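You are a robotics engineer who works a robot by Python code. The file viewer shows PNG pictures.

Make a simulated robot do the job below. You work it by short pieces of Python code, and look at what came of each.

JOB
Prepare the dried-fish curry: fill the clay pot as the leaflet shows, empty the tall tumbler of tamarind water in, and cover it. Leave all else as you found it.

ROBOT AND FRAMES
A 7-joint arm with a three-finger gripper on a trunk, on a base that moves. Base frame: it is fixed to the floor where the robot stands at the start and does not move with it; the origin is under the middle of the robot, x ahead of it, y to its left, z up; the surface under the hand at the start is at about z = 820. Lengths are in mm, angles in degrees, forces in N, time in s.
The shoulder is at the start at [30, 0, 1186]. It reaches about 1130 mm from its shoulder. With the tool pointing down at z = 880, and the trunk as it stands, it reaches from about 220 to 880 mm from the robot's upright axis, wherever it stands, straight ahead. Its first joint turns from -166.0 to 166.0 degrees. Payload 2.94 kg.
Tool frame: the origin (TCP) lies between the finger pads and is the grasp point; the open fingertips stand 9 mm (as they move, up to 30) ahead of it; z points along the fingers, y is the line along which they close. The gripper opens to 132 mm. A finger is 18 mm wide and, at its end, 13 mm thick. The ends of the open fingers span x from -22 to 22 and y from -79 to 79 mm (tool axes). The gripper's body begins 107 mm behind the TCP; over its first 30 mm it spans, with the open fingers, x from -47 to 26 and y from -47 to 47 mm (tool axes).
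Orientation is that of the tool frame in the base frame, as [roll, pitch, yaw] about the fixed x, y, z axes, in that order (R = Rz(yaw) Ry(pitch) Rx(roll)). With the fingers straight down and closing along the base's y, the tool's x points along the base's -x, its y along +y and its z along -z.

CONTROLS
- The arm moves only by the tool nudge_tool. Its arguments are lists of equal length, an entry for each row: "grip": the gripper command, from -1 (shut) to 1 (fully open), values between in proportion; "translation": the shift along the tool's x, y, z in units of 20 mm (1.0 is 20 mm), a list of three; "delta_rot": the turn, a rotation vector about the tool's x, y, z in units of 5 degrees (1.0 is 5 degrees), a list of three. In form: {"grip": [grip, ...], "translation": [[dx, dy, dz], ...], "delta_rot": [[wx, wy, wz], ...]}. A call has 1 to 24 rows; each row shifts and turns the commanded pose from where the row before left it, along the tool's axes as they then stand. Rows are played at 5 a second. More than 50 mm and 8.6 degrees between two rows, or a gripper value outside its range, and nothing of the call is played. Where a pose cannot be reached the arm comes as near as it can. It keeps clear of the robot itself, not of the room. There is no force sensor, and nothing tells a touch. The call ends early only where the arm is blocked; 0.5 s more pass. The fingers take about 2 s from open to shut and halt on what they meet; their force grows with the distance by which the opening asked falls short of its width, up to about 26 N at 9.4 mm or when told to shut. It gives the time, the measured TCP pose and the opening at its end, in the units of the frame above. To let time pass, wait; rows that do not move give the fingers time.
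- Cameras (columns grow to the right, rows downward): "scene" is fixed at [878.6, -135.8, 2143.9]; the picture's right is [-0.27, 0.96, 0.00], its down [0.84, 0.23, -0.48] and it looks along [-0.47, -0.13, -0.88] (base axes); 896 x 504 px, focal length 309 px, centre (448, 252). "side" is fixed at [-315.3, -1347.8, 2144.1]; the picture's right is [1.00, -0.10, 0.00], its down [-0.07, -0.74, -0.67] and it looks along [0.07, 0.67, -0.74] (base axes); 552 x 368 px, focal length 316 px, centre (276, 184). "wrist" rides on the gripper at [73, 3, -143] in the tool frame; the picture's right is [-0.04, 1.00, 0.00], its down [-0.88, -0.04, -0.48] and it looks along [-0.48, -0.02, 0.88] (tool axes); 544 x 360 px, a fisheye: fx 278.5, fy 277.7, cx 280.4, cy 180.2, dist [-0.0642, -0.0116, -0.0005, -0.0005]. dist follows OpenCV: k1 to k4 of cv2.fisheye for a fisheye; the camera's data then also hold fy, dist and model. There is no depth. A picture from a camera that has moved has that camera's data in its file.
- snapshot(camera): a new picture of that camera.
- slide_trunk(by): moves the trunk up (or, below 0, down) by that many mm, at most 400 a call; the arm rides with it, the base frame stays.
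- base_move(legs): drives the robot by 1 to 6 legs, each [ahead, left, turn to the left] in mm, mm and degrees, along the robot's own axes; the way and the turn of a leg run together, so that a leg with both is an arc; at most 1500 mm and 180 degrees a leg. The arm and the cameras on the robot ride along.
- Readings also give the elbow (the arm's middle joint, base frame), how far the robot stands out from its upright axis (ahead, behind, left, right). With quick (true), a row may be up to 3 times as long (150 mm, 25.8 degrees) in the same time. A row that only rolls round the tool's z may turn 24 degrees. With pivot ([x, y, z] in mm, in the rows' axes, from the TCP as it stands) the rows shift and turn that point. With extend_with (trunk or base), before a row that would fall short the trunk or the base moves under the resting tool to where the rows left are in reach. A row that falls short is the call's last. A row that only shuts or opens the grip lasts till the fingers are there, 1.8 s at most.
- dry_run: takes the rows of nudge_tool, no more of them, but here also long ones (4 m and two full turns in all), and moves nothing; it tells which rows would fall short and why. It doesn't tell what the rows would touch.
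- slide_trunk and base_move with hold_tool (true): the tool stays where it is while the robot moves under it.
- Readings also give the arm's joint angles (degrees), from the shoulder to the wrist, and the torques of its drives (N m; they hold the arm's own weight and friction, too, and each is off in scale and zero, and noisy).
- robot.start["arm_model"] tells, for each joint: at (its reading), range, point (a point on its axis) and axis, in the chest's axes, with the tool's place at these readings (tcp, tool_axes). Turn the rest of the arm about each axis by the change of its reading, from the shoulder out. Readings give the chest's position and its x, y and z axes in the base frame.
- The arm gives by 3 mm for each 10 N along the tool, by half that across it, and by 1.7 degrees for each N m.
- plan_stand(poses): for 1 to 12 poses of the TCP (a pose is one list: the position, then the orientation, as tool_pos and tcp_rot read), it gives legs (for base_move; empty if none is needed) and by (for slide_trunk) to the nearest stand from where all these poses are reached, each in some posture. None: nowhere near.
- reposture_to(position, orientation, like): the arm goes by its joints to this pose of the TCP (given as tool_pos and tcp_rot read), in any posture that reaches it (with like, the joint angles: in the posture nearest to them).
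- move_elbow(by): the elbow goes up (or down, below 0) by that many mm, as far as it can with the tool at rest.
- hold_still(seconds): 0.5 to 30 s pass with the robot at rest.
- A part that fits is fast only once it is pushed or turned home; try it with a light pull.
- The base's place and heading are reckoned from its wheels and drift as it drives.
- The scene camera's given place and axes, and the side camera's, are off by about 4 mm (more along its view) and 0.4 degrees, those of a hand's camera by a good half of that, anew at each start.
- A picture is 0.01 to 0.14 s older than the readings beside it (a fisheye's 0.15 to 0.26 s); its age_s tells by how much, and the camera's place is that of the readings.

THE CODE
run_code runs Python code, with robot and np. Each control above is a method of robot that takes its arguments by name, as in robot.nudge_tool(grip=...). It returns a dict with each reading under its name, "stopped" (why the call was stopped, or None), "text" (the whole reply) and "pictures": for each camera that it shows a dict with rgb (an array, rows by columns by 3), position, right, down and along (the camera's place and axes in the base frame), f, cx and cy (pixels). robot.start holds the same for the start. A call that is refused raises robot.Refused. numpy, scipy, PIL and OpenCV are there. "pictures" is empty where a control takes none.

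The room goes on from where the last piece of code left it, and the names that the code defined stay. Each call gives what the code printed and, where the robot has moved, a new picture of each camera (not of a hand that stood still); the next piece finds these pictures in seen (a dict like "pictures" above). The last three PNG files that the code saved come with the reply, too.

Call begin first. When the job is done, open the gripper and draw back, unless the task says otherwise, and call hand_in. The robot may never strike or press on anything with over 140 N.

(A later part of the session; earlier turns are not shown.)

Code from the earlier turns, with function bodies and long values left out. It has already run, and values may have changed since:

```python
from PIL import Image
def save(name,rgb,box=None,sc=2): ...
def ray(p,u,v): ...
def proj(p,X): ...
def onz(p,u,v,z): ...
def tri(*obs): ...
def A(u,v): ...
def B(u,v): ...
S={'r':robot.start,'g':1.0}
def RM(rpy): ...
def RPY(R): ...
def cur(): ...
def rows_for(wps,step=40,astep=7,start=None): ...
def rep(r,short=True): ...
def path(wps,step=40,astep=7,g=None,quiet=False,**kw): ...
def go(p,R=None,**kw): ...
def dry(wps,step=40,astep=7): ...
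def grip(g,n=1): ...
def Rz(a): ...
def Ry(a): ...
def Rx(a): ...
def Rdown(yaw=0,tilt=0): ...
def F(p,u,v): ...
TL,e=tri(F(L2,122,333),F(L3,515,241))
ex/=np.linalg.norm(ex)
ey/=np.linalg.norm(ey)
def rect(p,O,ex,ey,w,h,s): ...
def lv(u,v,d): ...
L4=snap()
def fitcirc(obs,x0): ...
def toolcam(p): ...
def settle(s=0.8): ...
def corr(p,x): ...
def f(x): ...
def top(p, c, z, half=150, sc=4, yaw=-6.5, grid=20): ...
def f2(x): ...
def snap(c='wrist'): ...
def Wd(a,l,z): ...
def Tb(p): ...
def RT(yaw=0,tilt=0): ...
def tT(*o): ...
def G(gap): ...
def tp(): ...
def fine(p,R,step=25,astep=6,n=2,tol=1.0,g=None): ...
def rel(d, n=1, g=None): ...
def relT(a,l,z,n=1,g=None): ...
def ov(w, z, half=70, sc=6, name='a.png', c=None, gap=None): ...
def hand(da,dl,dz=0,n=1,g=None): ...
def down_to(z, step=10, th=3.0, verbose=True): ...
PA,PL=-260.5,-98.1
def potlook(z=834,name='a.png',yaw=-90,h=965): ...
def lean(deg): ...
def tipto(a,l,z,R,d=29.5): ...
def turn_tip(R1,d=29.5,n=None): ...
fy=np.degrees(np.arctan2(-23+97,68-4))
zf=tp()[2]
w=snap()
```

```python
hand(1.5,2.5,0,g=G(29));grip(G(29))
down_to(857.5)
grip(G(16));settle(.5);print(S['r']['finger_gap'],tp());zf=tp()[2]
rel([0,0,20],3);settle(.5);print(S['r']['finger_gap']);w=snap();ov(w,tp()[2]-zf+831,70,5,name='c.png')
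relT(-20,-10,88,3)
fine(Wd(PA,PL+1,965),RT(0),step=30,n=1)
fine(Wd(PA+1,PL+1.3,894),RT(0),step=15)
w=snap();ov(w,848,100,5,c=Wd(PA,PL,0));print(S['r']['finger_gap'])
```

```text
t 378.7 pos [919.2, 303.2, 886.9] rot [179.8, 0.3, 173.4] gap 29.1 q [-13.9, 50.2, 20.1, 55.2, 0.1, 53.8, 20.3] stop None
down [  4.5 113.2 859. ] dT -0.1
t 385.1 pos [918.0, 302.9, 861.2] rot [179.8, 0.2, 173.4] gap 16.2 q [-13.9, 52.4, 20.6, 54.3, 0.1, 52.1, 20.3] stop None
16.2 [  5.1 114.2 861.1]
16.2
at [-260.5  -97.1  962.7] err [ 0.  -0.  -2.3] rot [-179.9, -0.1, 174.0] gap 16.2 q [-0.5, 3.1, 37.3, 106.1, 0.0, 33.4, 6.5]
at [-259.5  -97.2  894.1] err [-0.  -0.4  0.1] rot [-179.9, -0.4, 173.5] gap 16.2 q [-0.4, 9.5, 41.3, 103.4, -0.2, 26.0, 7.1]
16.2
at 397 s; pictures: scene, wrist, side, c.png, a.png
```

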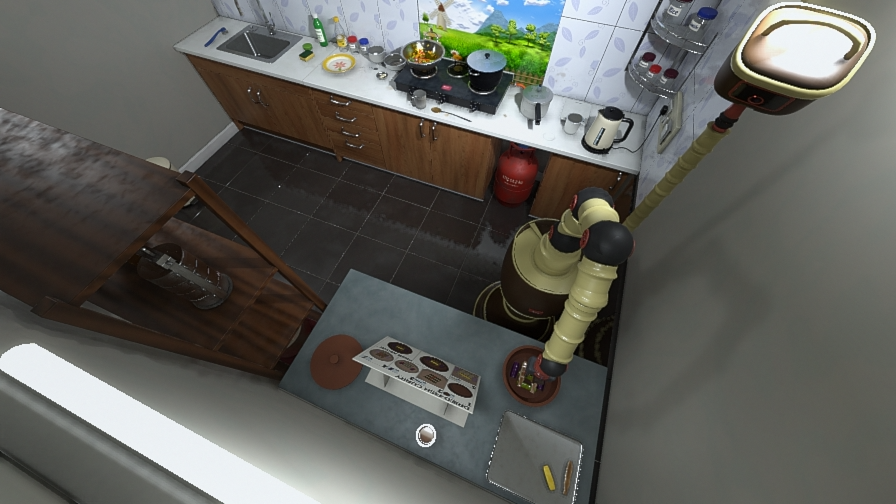

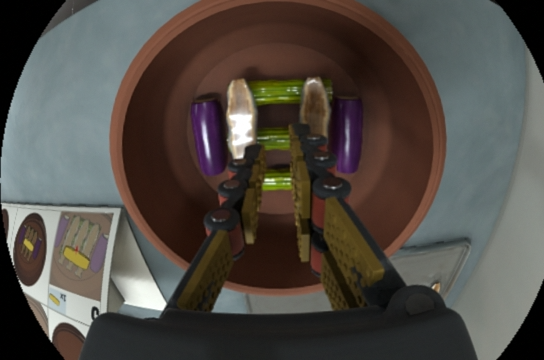

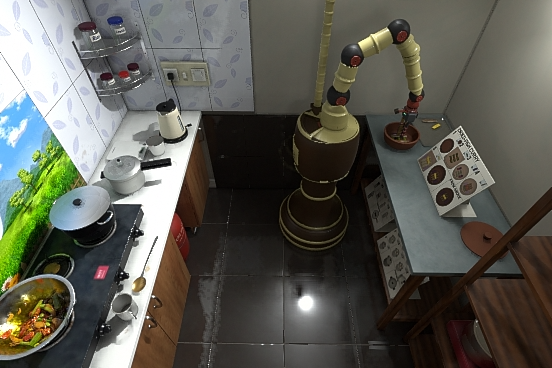

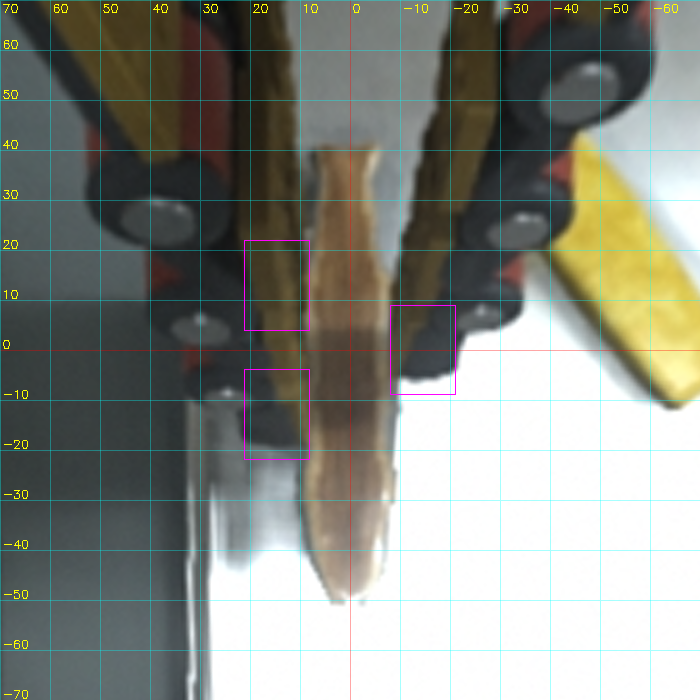

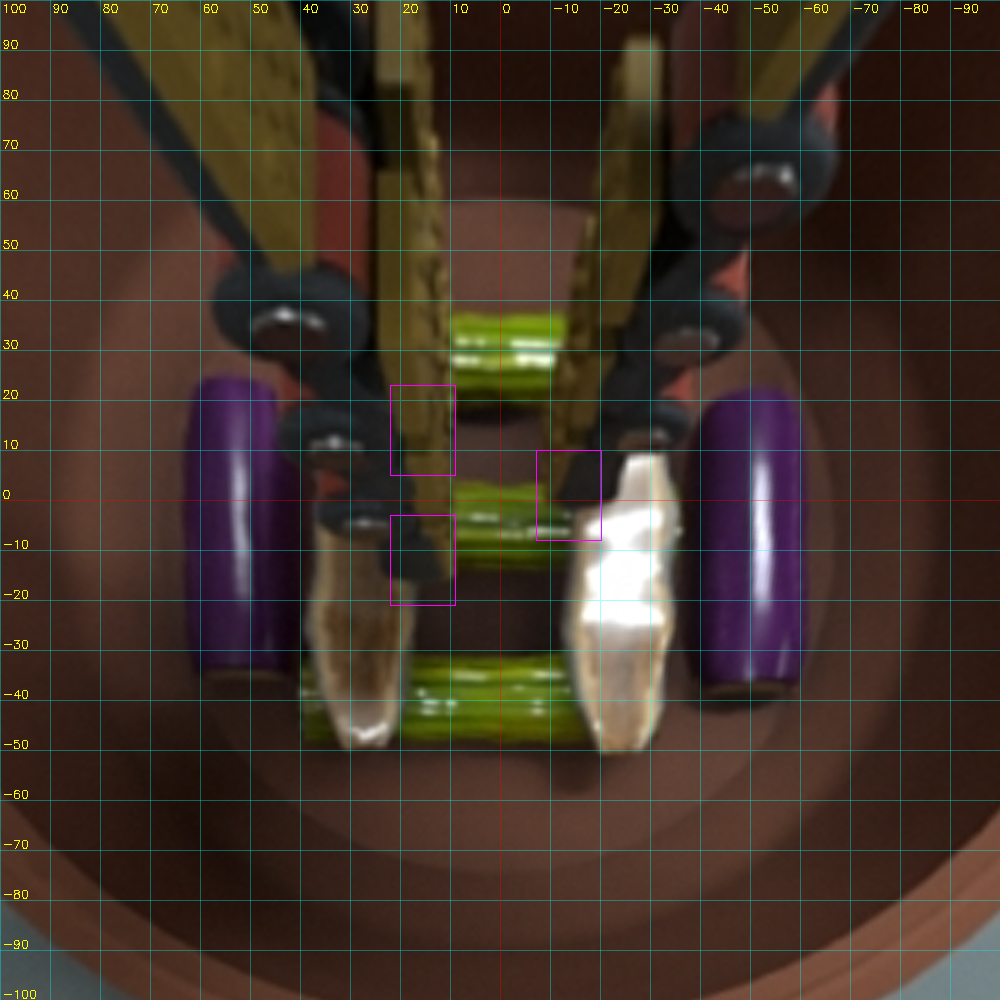

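```python
def set_z(z):
    for i in range(2):
        d=z-cur()[0][2]
        if abs(d)>0.8: rel([0,0,d]);settle(.5)
rel([0,0,71],3)
path([(Wd(-20,100,965),RT(0))],g=G(29),quiet=True)
fine(Wd(5,114,880),RT(0))
w=snap();ov(w,831,name='b.png')
down_to(857);set_z(856.7)
grip(G(16));settle(.5);print(S['r']['finger_gap'],tp());zf=tp()[2]
rel([0,0,20],3);settle(.5);print(S['r']['finger_gap']);w=snap();ov(w,tp()[2]-zf+831,70,5,name='c.png')
if S['r']['finger_gap']>18.5:
    relT(-20,-10,88,3)
    fine(Wd(PA,PL+1,965),RT(0),step=30,n=1)
    fine(Wd(PA+1,PL+1.3,894),RT(0),step=15)
    w=snap();ov(w,848,100,5,c=Wd(PA,PL,0));print(S['r']['finger_gap'])
```

```text
at [  4.7 113.7 880.3] err [-0.4 -0.3  0.3] rot [179.8, -0.1, 173.5] gap 29.2 q [-13.8, 50.6, 20.7, 54.6, 0.3, 53.7, 20.1]
down [  3.5 113.5 858.6] dT 0.6
t 410.4 pos [916.7, 301.4, 857.6] rot [179.9, -0.1, 173.5] gap 20.7 q [-13.8, 52.4, 21.1, 53.9, 0.2, 52.3, 20.1] stop None
20.7 [  4.  112.7 857.6]
20.7
at [-259.9 -100.5  966.1] err [ 0.2 -3.4  1.1] rot [-179.8, 0.1, 173.5] gap 20.7 q [-0.2, 2.5, 37.7, 105.9, -0.4, 33.7, 7.0]
at [-259.4  -96.8  894.4] err [0.1 0.  0.4] rot [179.7, 0.2, 173.3] gap 20.7 q [-0.3, 9.6, 41.8, 103.4, 0.8, 24.8, 6.1]
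20.7
at 421 s; pictures: scene, wrist, side, b.png, c.png, a.png
```

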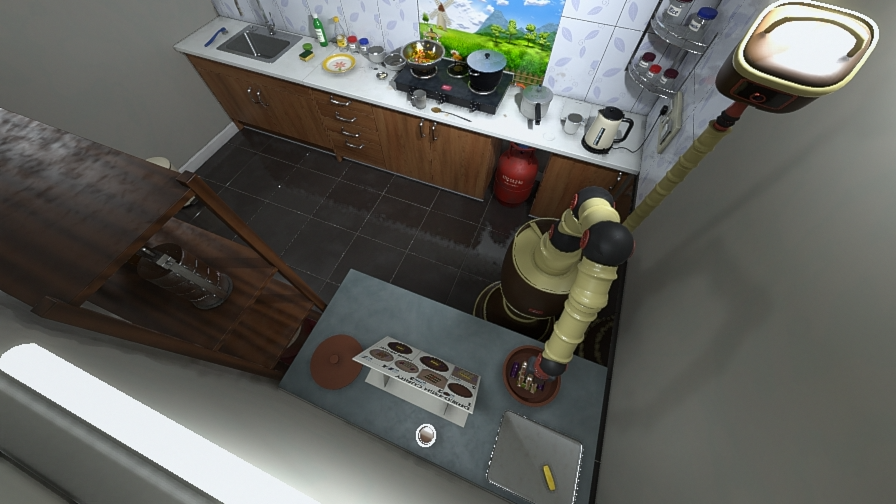

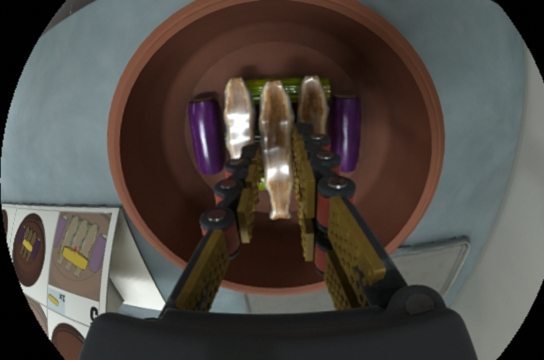

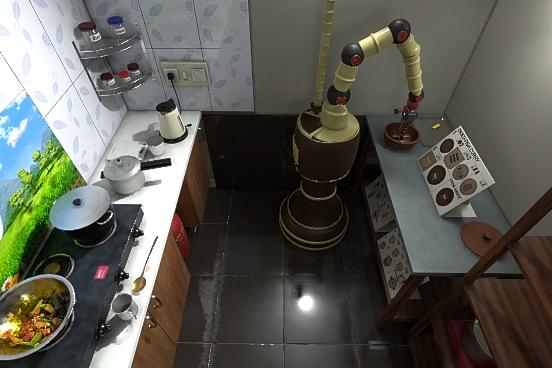

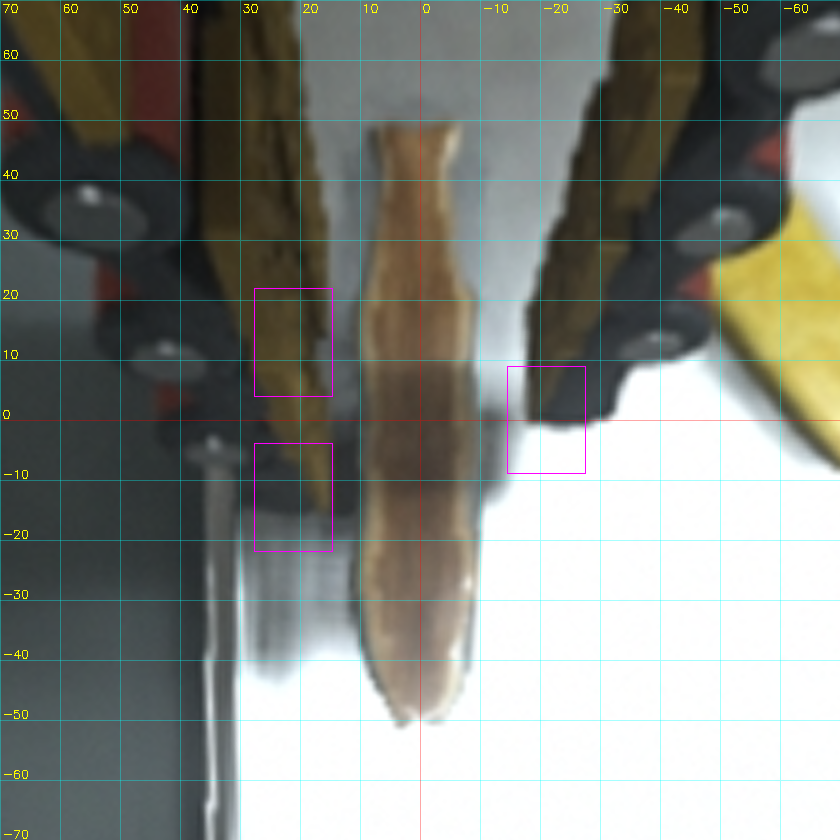

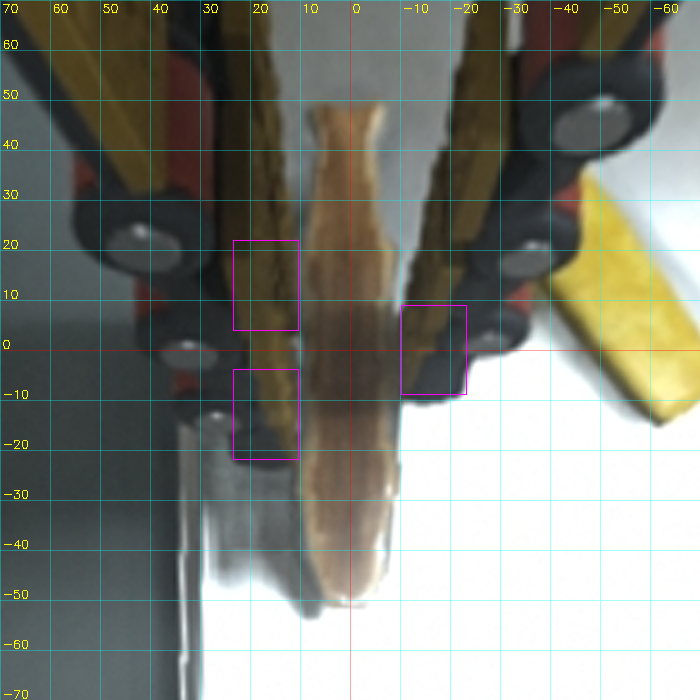

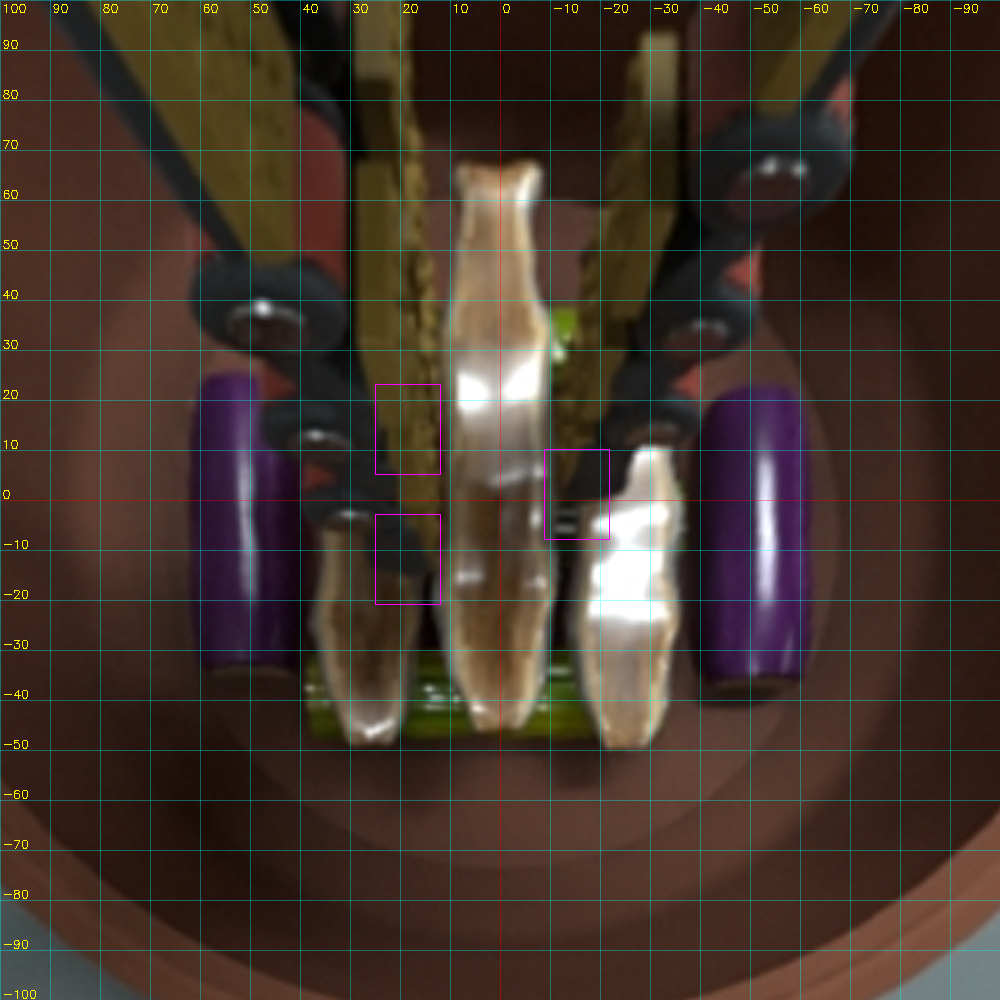

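```python
ok=down_to(880,th=1.0)
if not ok: rel([0,0,1.5]);settle(.5)
w=snap();ov(w,848,70,5,c=Wd(PA,PL,0),name='c.png')
grip(G(24.5));settle(.6)
rel([0,0,20],3);rel([0,0,66],3)
potlook(z=848,yaw=0);
# mango: ends (57,73) and (5,35); the hand heads from far to near
fy=np.degrees(np.arctan2(73-35,57-5));print(fy)
path([(Wd(0,50,965),RT(fy))],g=G(32),quiet=True)
fine(Wd(31.5,55,888),RT(fy))
w=snap();ov(w,831,name='b.png');
```

```text
down [-258.8  -96.6  879.6] dT -0.9
t 426.5 pos [631.1, 123.2, 879.5] rot [179.8, -0.1, 173.4] gap 23.9 q [-0.4, 10.4, 42.3, 102.9, 0.5, 24.2, 6.4] stop None
at [-262.5  -97.9  965.4] err [-2.   0.4  0.4] rot [-179.9, 0.2, 173.5] gap 100.5 q [-0.3, 2.3, 37.5, 106.5, 0.1, 33.4, 6.7]
36.15818543980833
at [ 31.8  55.1 887.8] err [ 0.3  0.1 -0.2] rot [179.8, 0.1, -150.5] gap 31.5 q [-8.9, 51.5, 19.8, 53.0, 0.3, 55.5, -20.8]
at 439 s; pictures: scene, wrist, side, c.png, a.png, b.png
```

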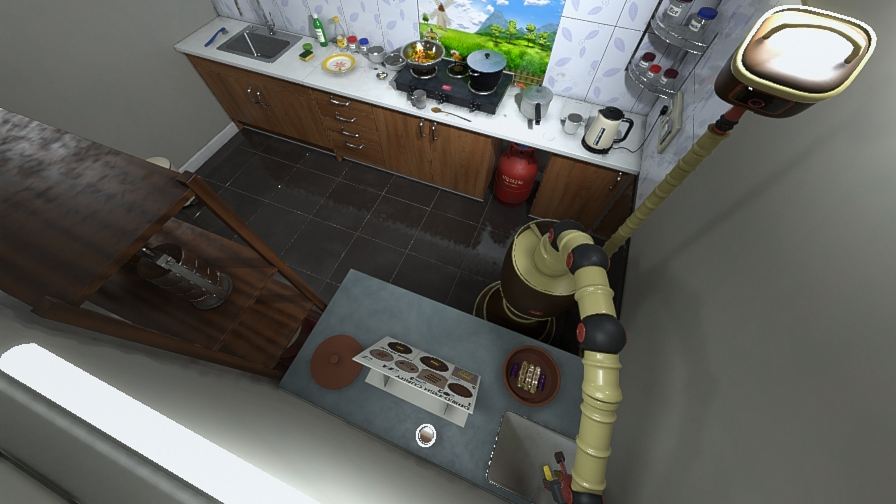

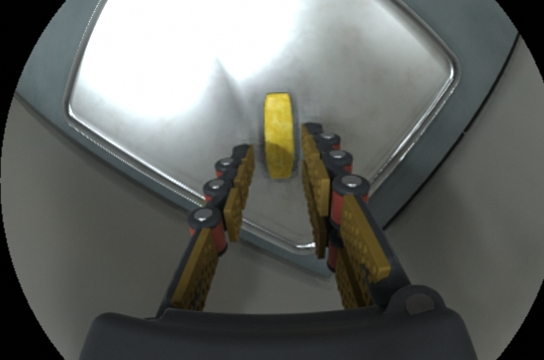

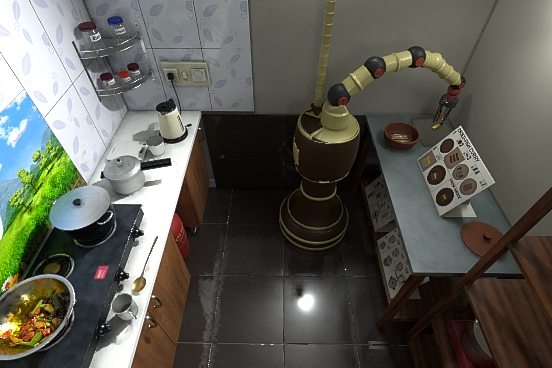

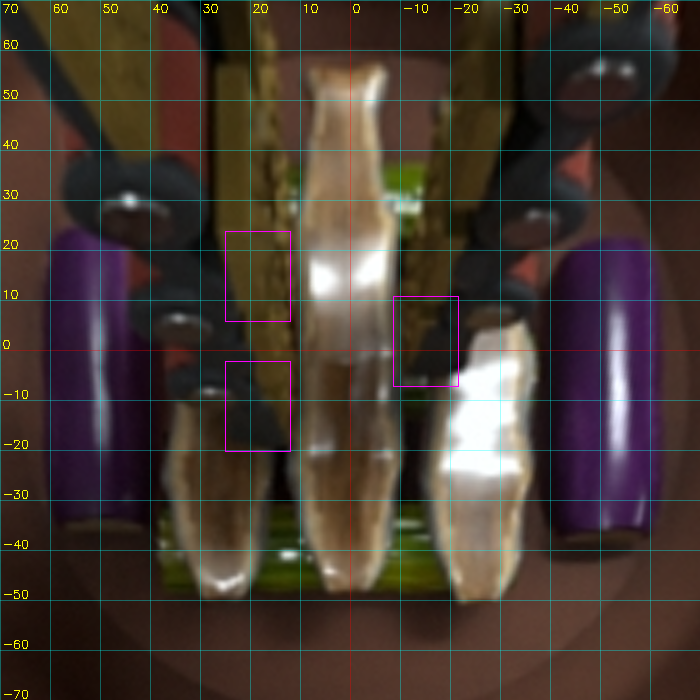

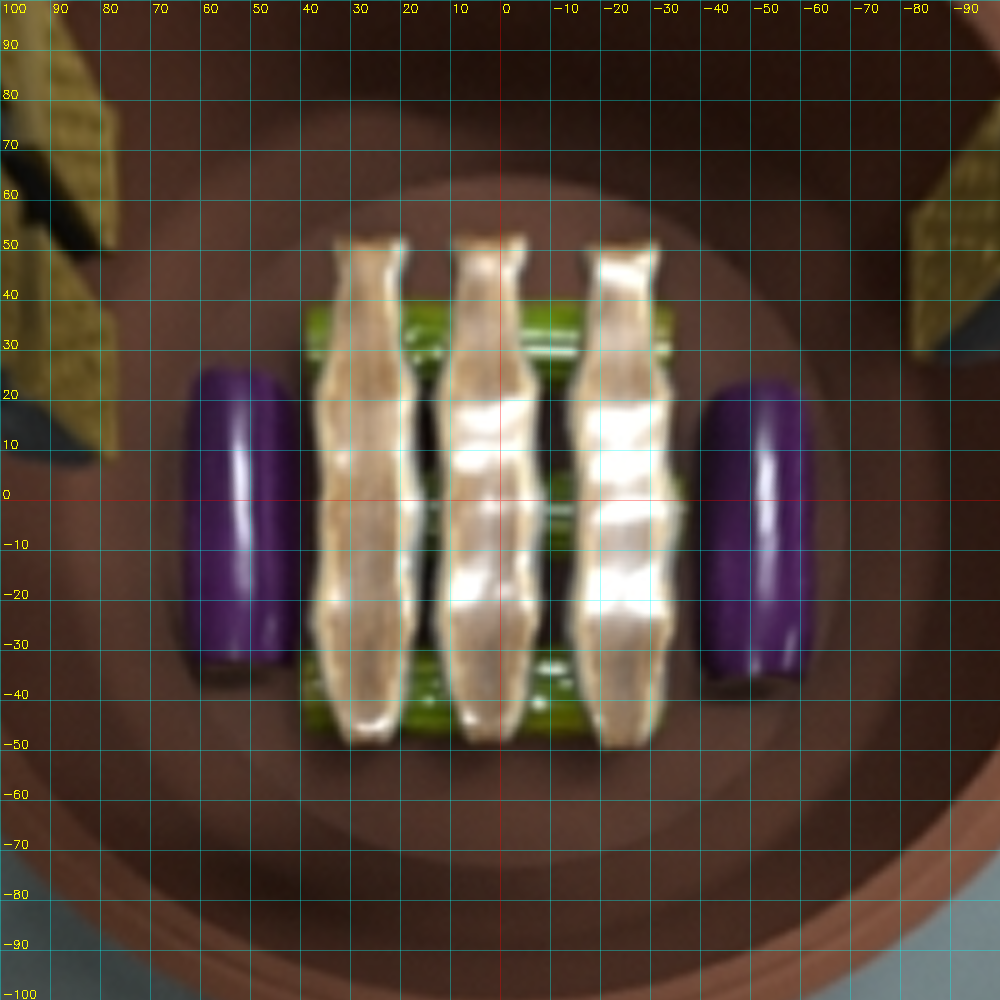

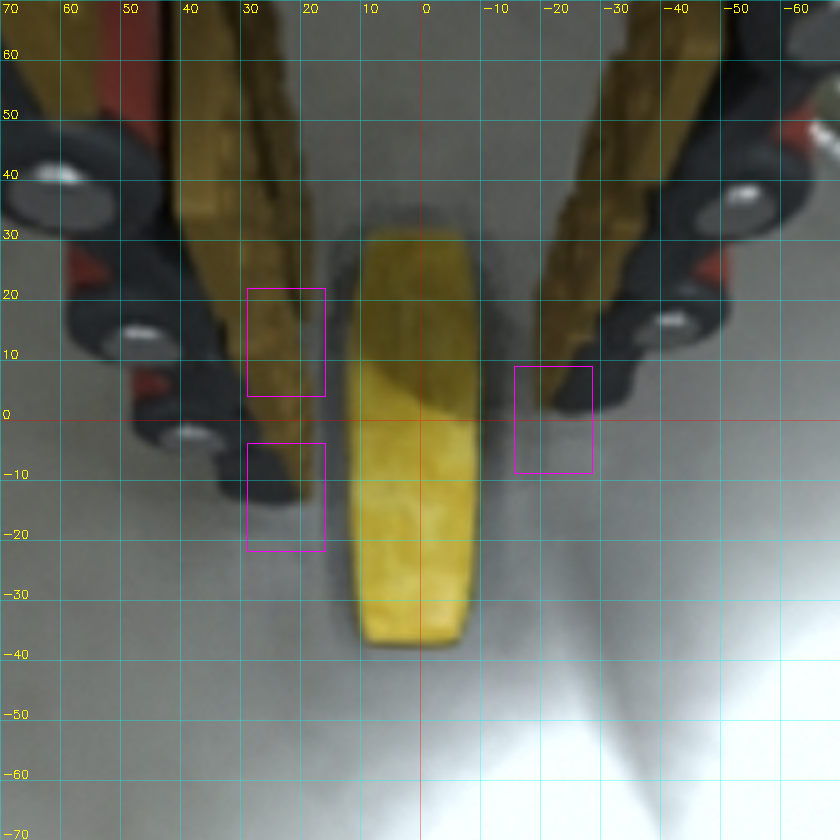

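```python
hand(-2.5,1,0)
down_to(857);set_z(856.5)
grip(G(16));settle(.5);print(S['r']['finger_gap'],tp());zf=tp()[2]
rel([0,0,20],3);settle(.5);print(S['r']['finger_gap']);w=snap();ov(w,tp()[2]-zf+831,70,5,name='c.png')
if S['r']['finger_gap']>18.5:
    relT(-20,-10,88,3)
    fine(Wd(PA,PL+1,965),RT(90),step=30,n=1)
    fine(Wd(PA+0.5,PL+1.3,898),RT(90),step=15)
    w=snap();ov(w,848,100,5,c=Wd(PA,PL,0));print(S['r']['finger_gap'])
```

```text
down [ 28.2  54.7 856.6] dT 0.4
t 446.2 pos [933.8, 241.1, 856.4] rot [179.9, 0.4, -150.4] gap 21.8 q [-9.1, 52.6, 21.0, 53.3, 0.3, 52.4, -20.8] stop None
21.8 [ 27.9  54.7 856.4]
21.8
at [-259.3  -97.7  966.3] err [ 1.1 -0.7  1.3] rot [-179.8, 0.2, -96.5] gap 21.8 q [-0.2, 2.2, 37.8, 105.7, 0.3, 33.8, -83.7]
at [-260.7  -96.4  897.4] err [-0.6  0.4 -0.6] rot [-179.9, 0.1, -96.5] gap 21.8 q [-0.4, 8.2, 41.9, 103.4, 0.2, 26.1, -83.4]
21.8
at 455 s; pictures: scene, wrist, side, c.png, a.png
```

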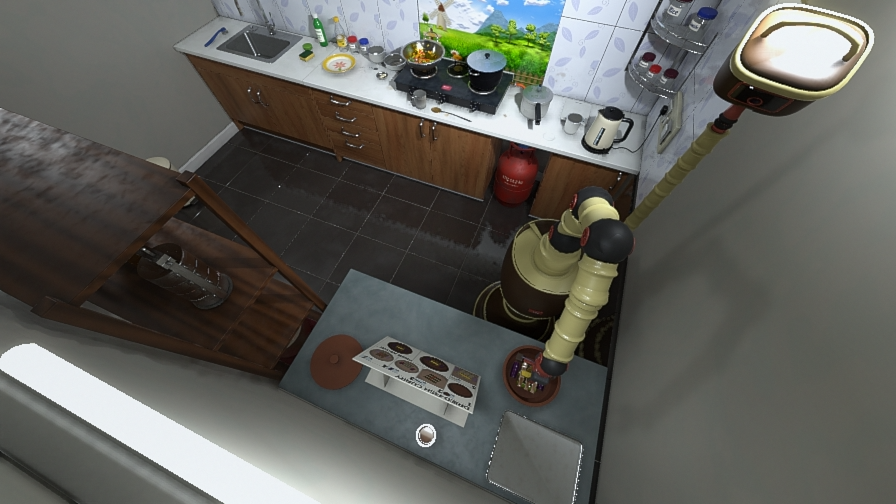

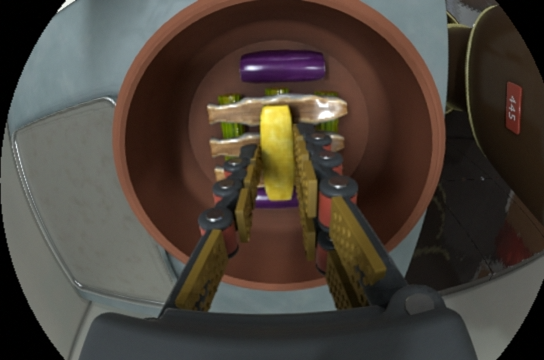

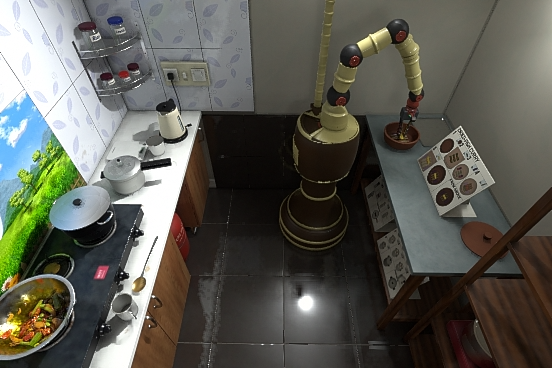

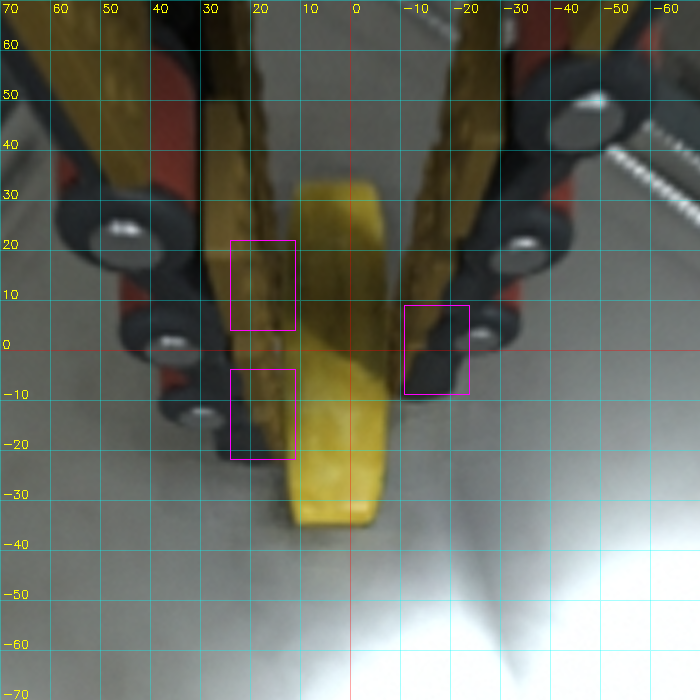

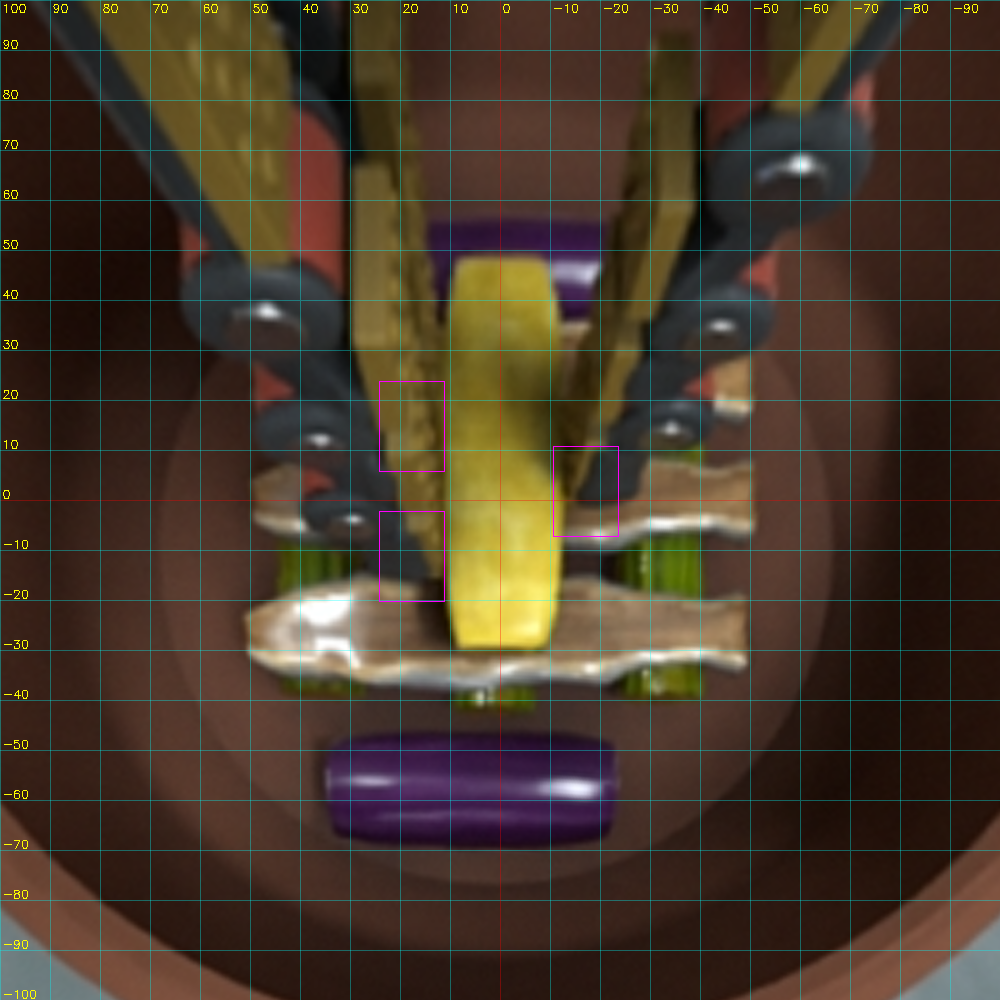

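```python
hand(-1,1,0)
ok=down_to(880,th=1.2)
grip(G(28));settle(.6)
rel([0,0,20],3);rel([0,0,66],3)
w=potlook(z=848,yaw=0);
fine(Wd(PA+60,PL,985),RT(0),n=1);w=snap()
im=top(w,Wd(PA,PL,0),845,120,3,grid=0)
lf=rect(L4,TL+ex*(270+464/7-57.9)+ey*(160+553/7-57.9),ex,ey,115.8,115.8,720/115.8+1e-3)
Image.fromarray(np.hstack([im,lf[:720,:720]])).save('b.png')
```

```text
touch [-258.3  -99.2  881.7] cmd 882 2.150000000000002
t 460.3 pos [629.5, 121.9, 881.7] rot [180.0, 0.0, -96.5] gap 27.7 q [-0.2, 9.7, 42.8, 102.8, 0.5, 24.4, -83.8] stop None
at [-259.7  -96.6  965.8] err [0.9 1.4 0.8] rot [179.7, -0.1, 173.7] gap 100.1 q [-0.3, 2.4, 37.8, 105.6, 0.6, 34.0, 6.2]
at [-200.6  -98.5  983.8] err [-0.2 -0.4 -1.2] rot [179.8, -0.5, 173.7] gap 100.1 q [0.6, 8.2, 34.3, 97.4, 0.4, 40.3, 5.5]
at 472 s; pictures: scene, wrist, side, a.png, b.png
```

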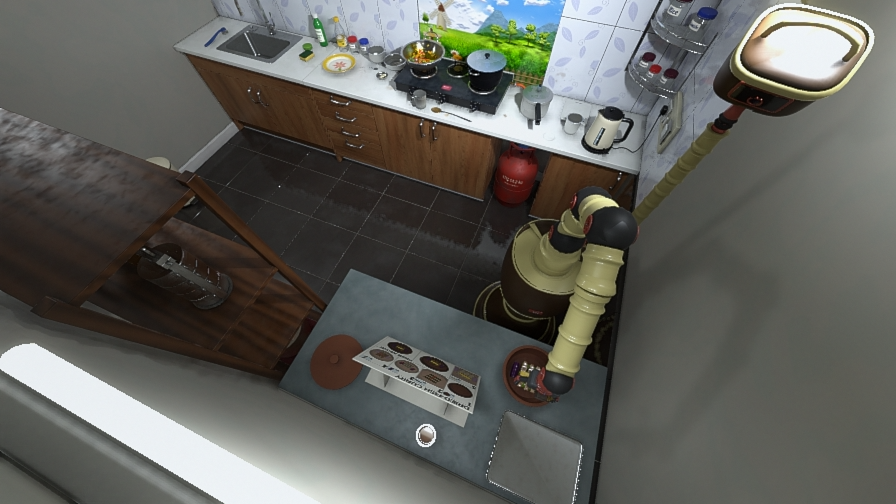

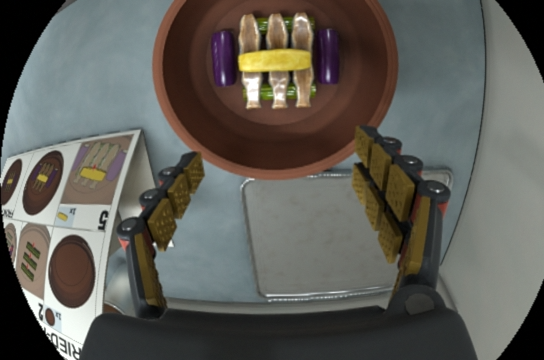

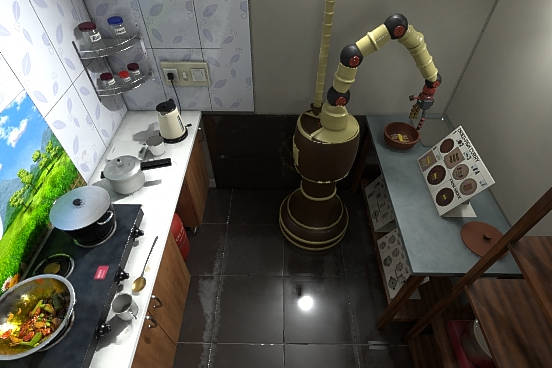

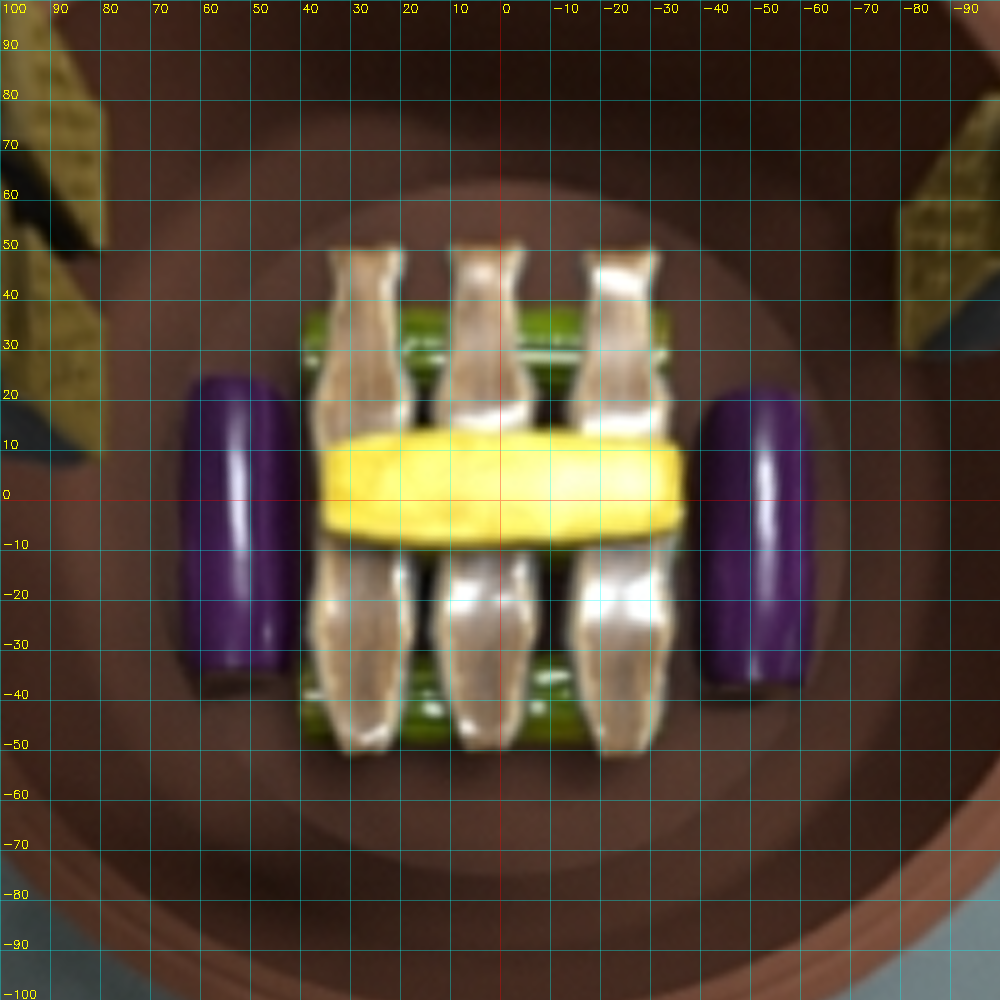

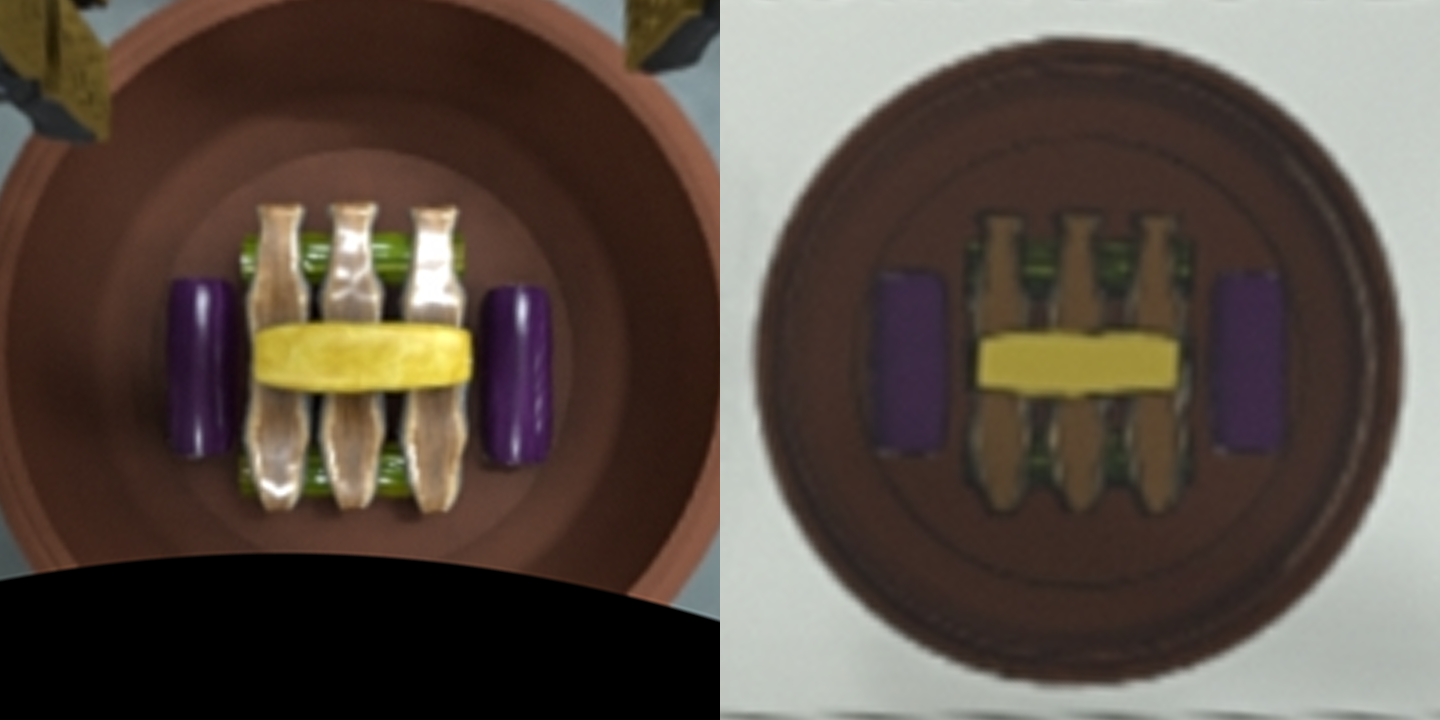

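```python
def wristT(p,R): return Tb(p-R[:,2]*268)
Rg=RT(90,-75);print(Rg*100)
wp=[(Wd(-60,-130,1000),RT(90,0)),(Wd(30,-155,985),RT(90,-40)),(Wd(55,-160,950),Rg),(Wd(69,-280,885),Rg),(Wd(69,-383,882),Rg)]
for p,R in wp:print(wristT(p,R))
dry(wp);
path(wp[:3],g=G(85),step=30,astep=6)
settle();w=snap();U1=w;save('a.png',w['rgb'],None,3);print(S['r']['text'])
```

```text
[[ -2.9 -99.4 -10.9]
 [-25.7  11.3 -96. ]
 [ 96.6   0.  -25.9]]
[ -60. -130. 1268.]
[  30.    17.3 1190.3]
[  55.    98.9 1019.4]
[ 69.  -21.1 954.4]
[  69.  -124.1  951.4]
every row is in reach
t 478.5 pos [937.0, 26.5, 953.0] rot [-178.1, -75.0, -98.1] gap 84.7 q [-11.8, 71.6, 14.7, 38.6, -67.3, 95.4, -50.8] stop None
t: 479.3
tool_pos: [937.2, 25.7, 951.4]
tcp_rot: [-178.3, -75.0, -97.9]
finger_gap: 84.7
joint angles: [-11.8, 71.7, 14.6, 38.5, -67.3, 95.4, -50.8]
joint torques: [0.33, -40.86, -23.55, -11.9, -1.55, 1.48, 0.25]
elbow: [603.1, 205.1, 1227.3]
trunk travel left (down, up): [-250.0, 290.0]
robot x, y, heading: [144.6, 118.8, 0.2]
stands out: [879.0, 287.0, 277.0, 270.0]
chest position: [154.6, 121.9, 1185.9]
chest axes: [[1.0, -0.0012, -0.0072], [0.0012, 1.0, -0.0019], [0.0072, 0.0019, 1.0]]
at 479 s; pictures: scene, wrist, side, a.png
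```

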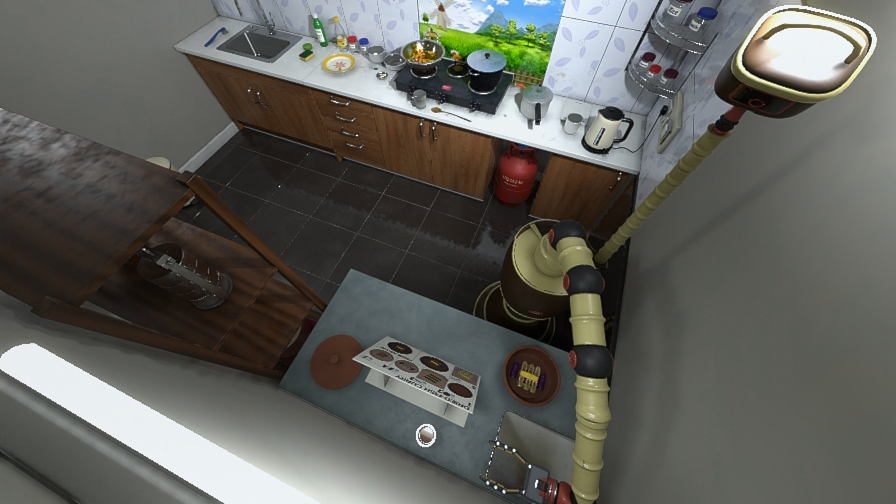

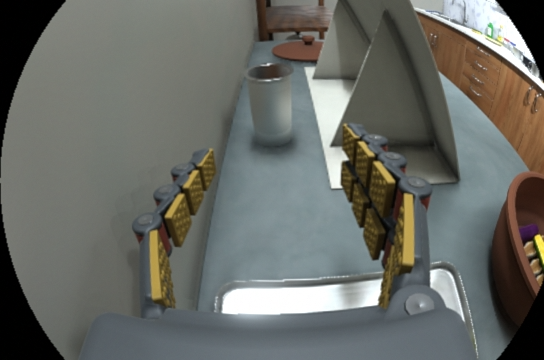

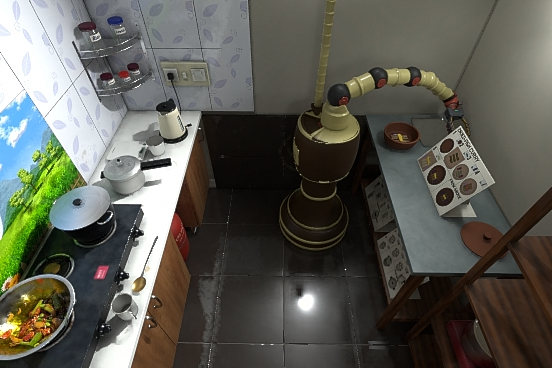

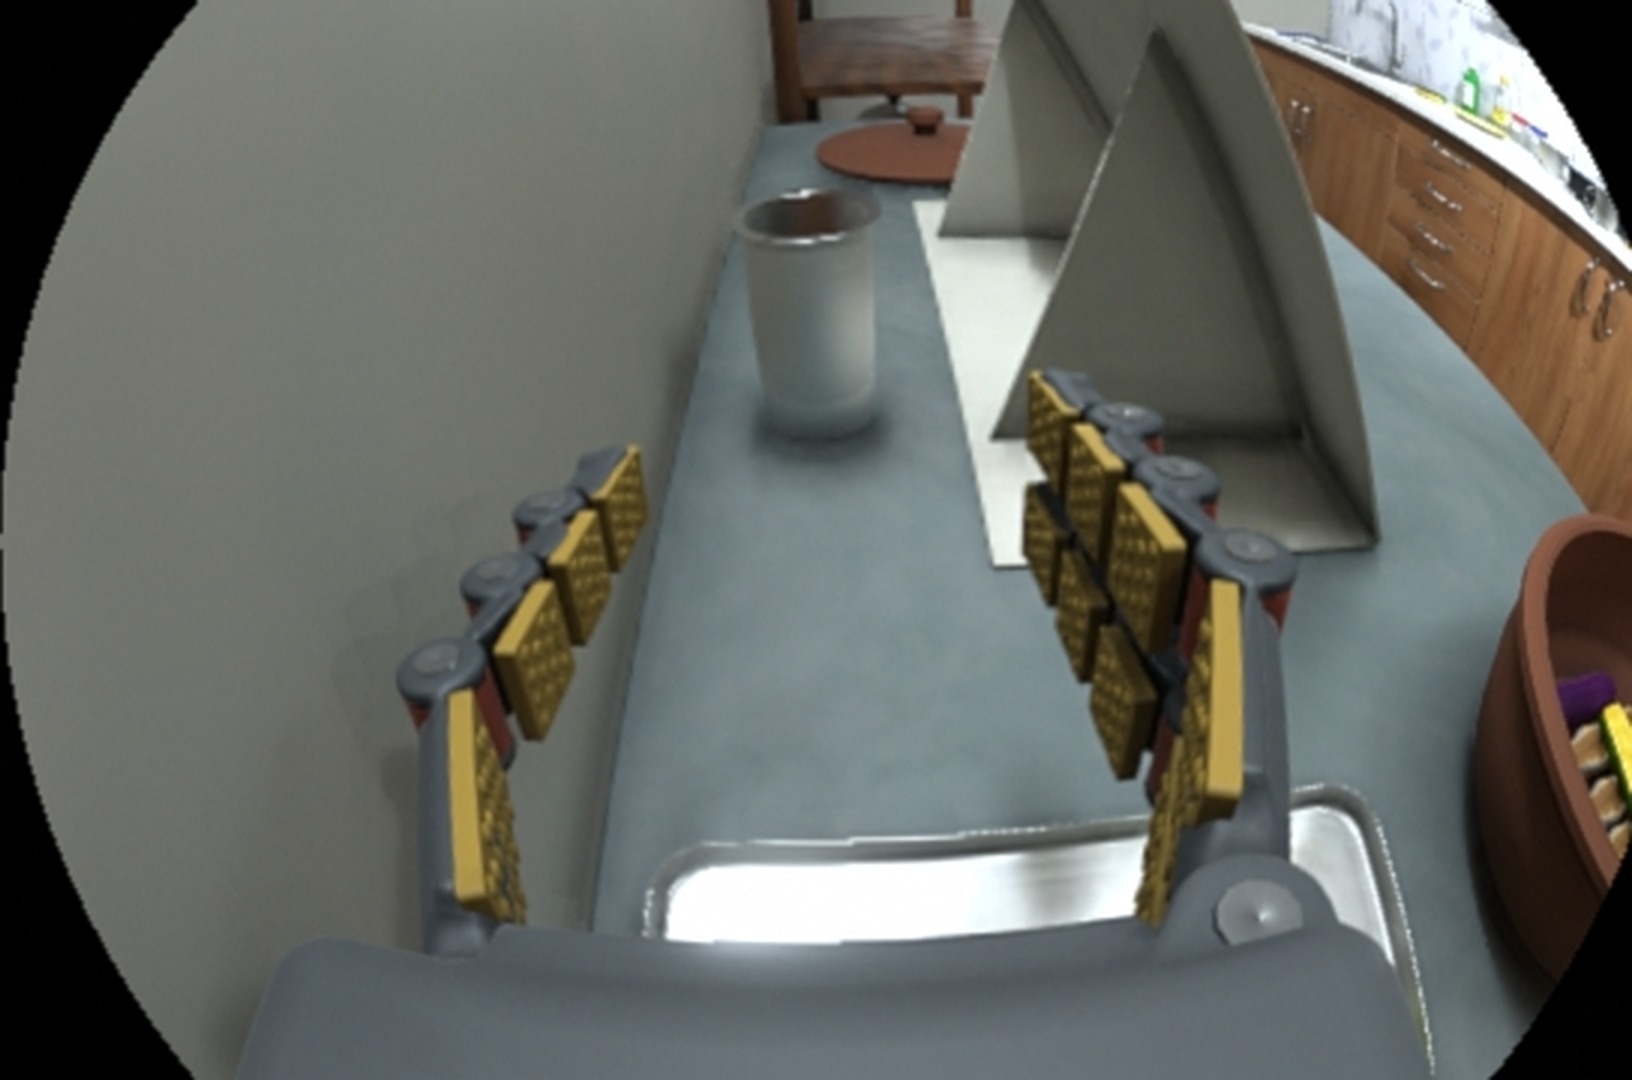

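```python
fine(Wd(68,-285,935),Rg,step=20)
w=snap();U2=w;save('a.png',w['rgb'],None,3)
def N(p,u,v): return (p,(u+.5)/3-.5,(v+.5)/3-.5)
```

```text
at [  69.  -285.7  933.6] err [ 0.9 -0.8 -1.4] rot [-179.8, -74.8, -96.9] gap 84.7 q [-2.6, 69.9, 16.7, 41.7, -72.5, 87.4, -50.3]
at 484 s; pictures: scene, wrist, side, a.png
```

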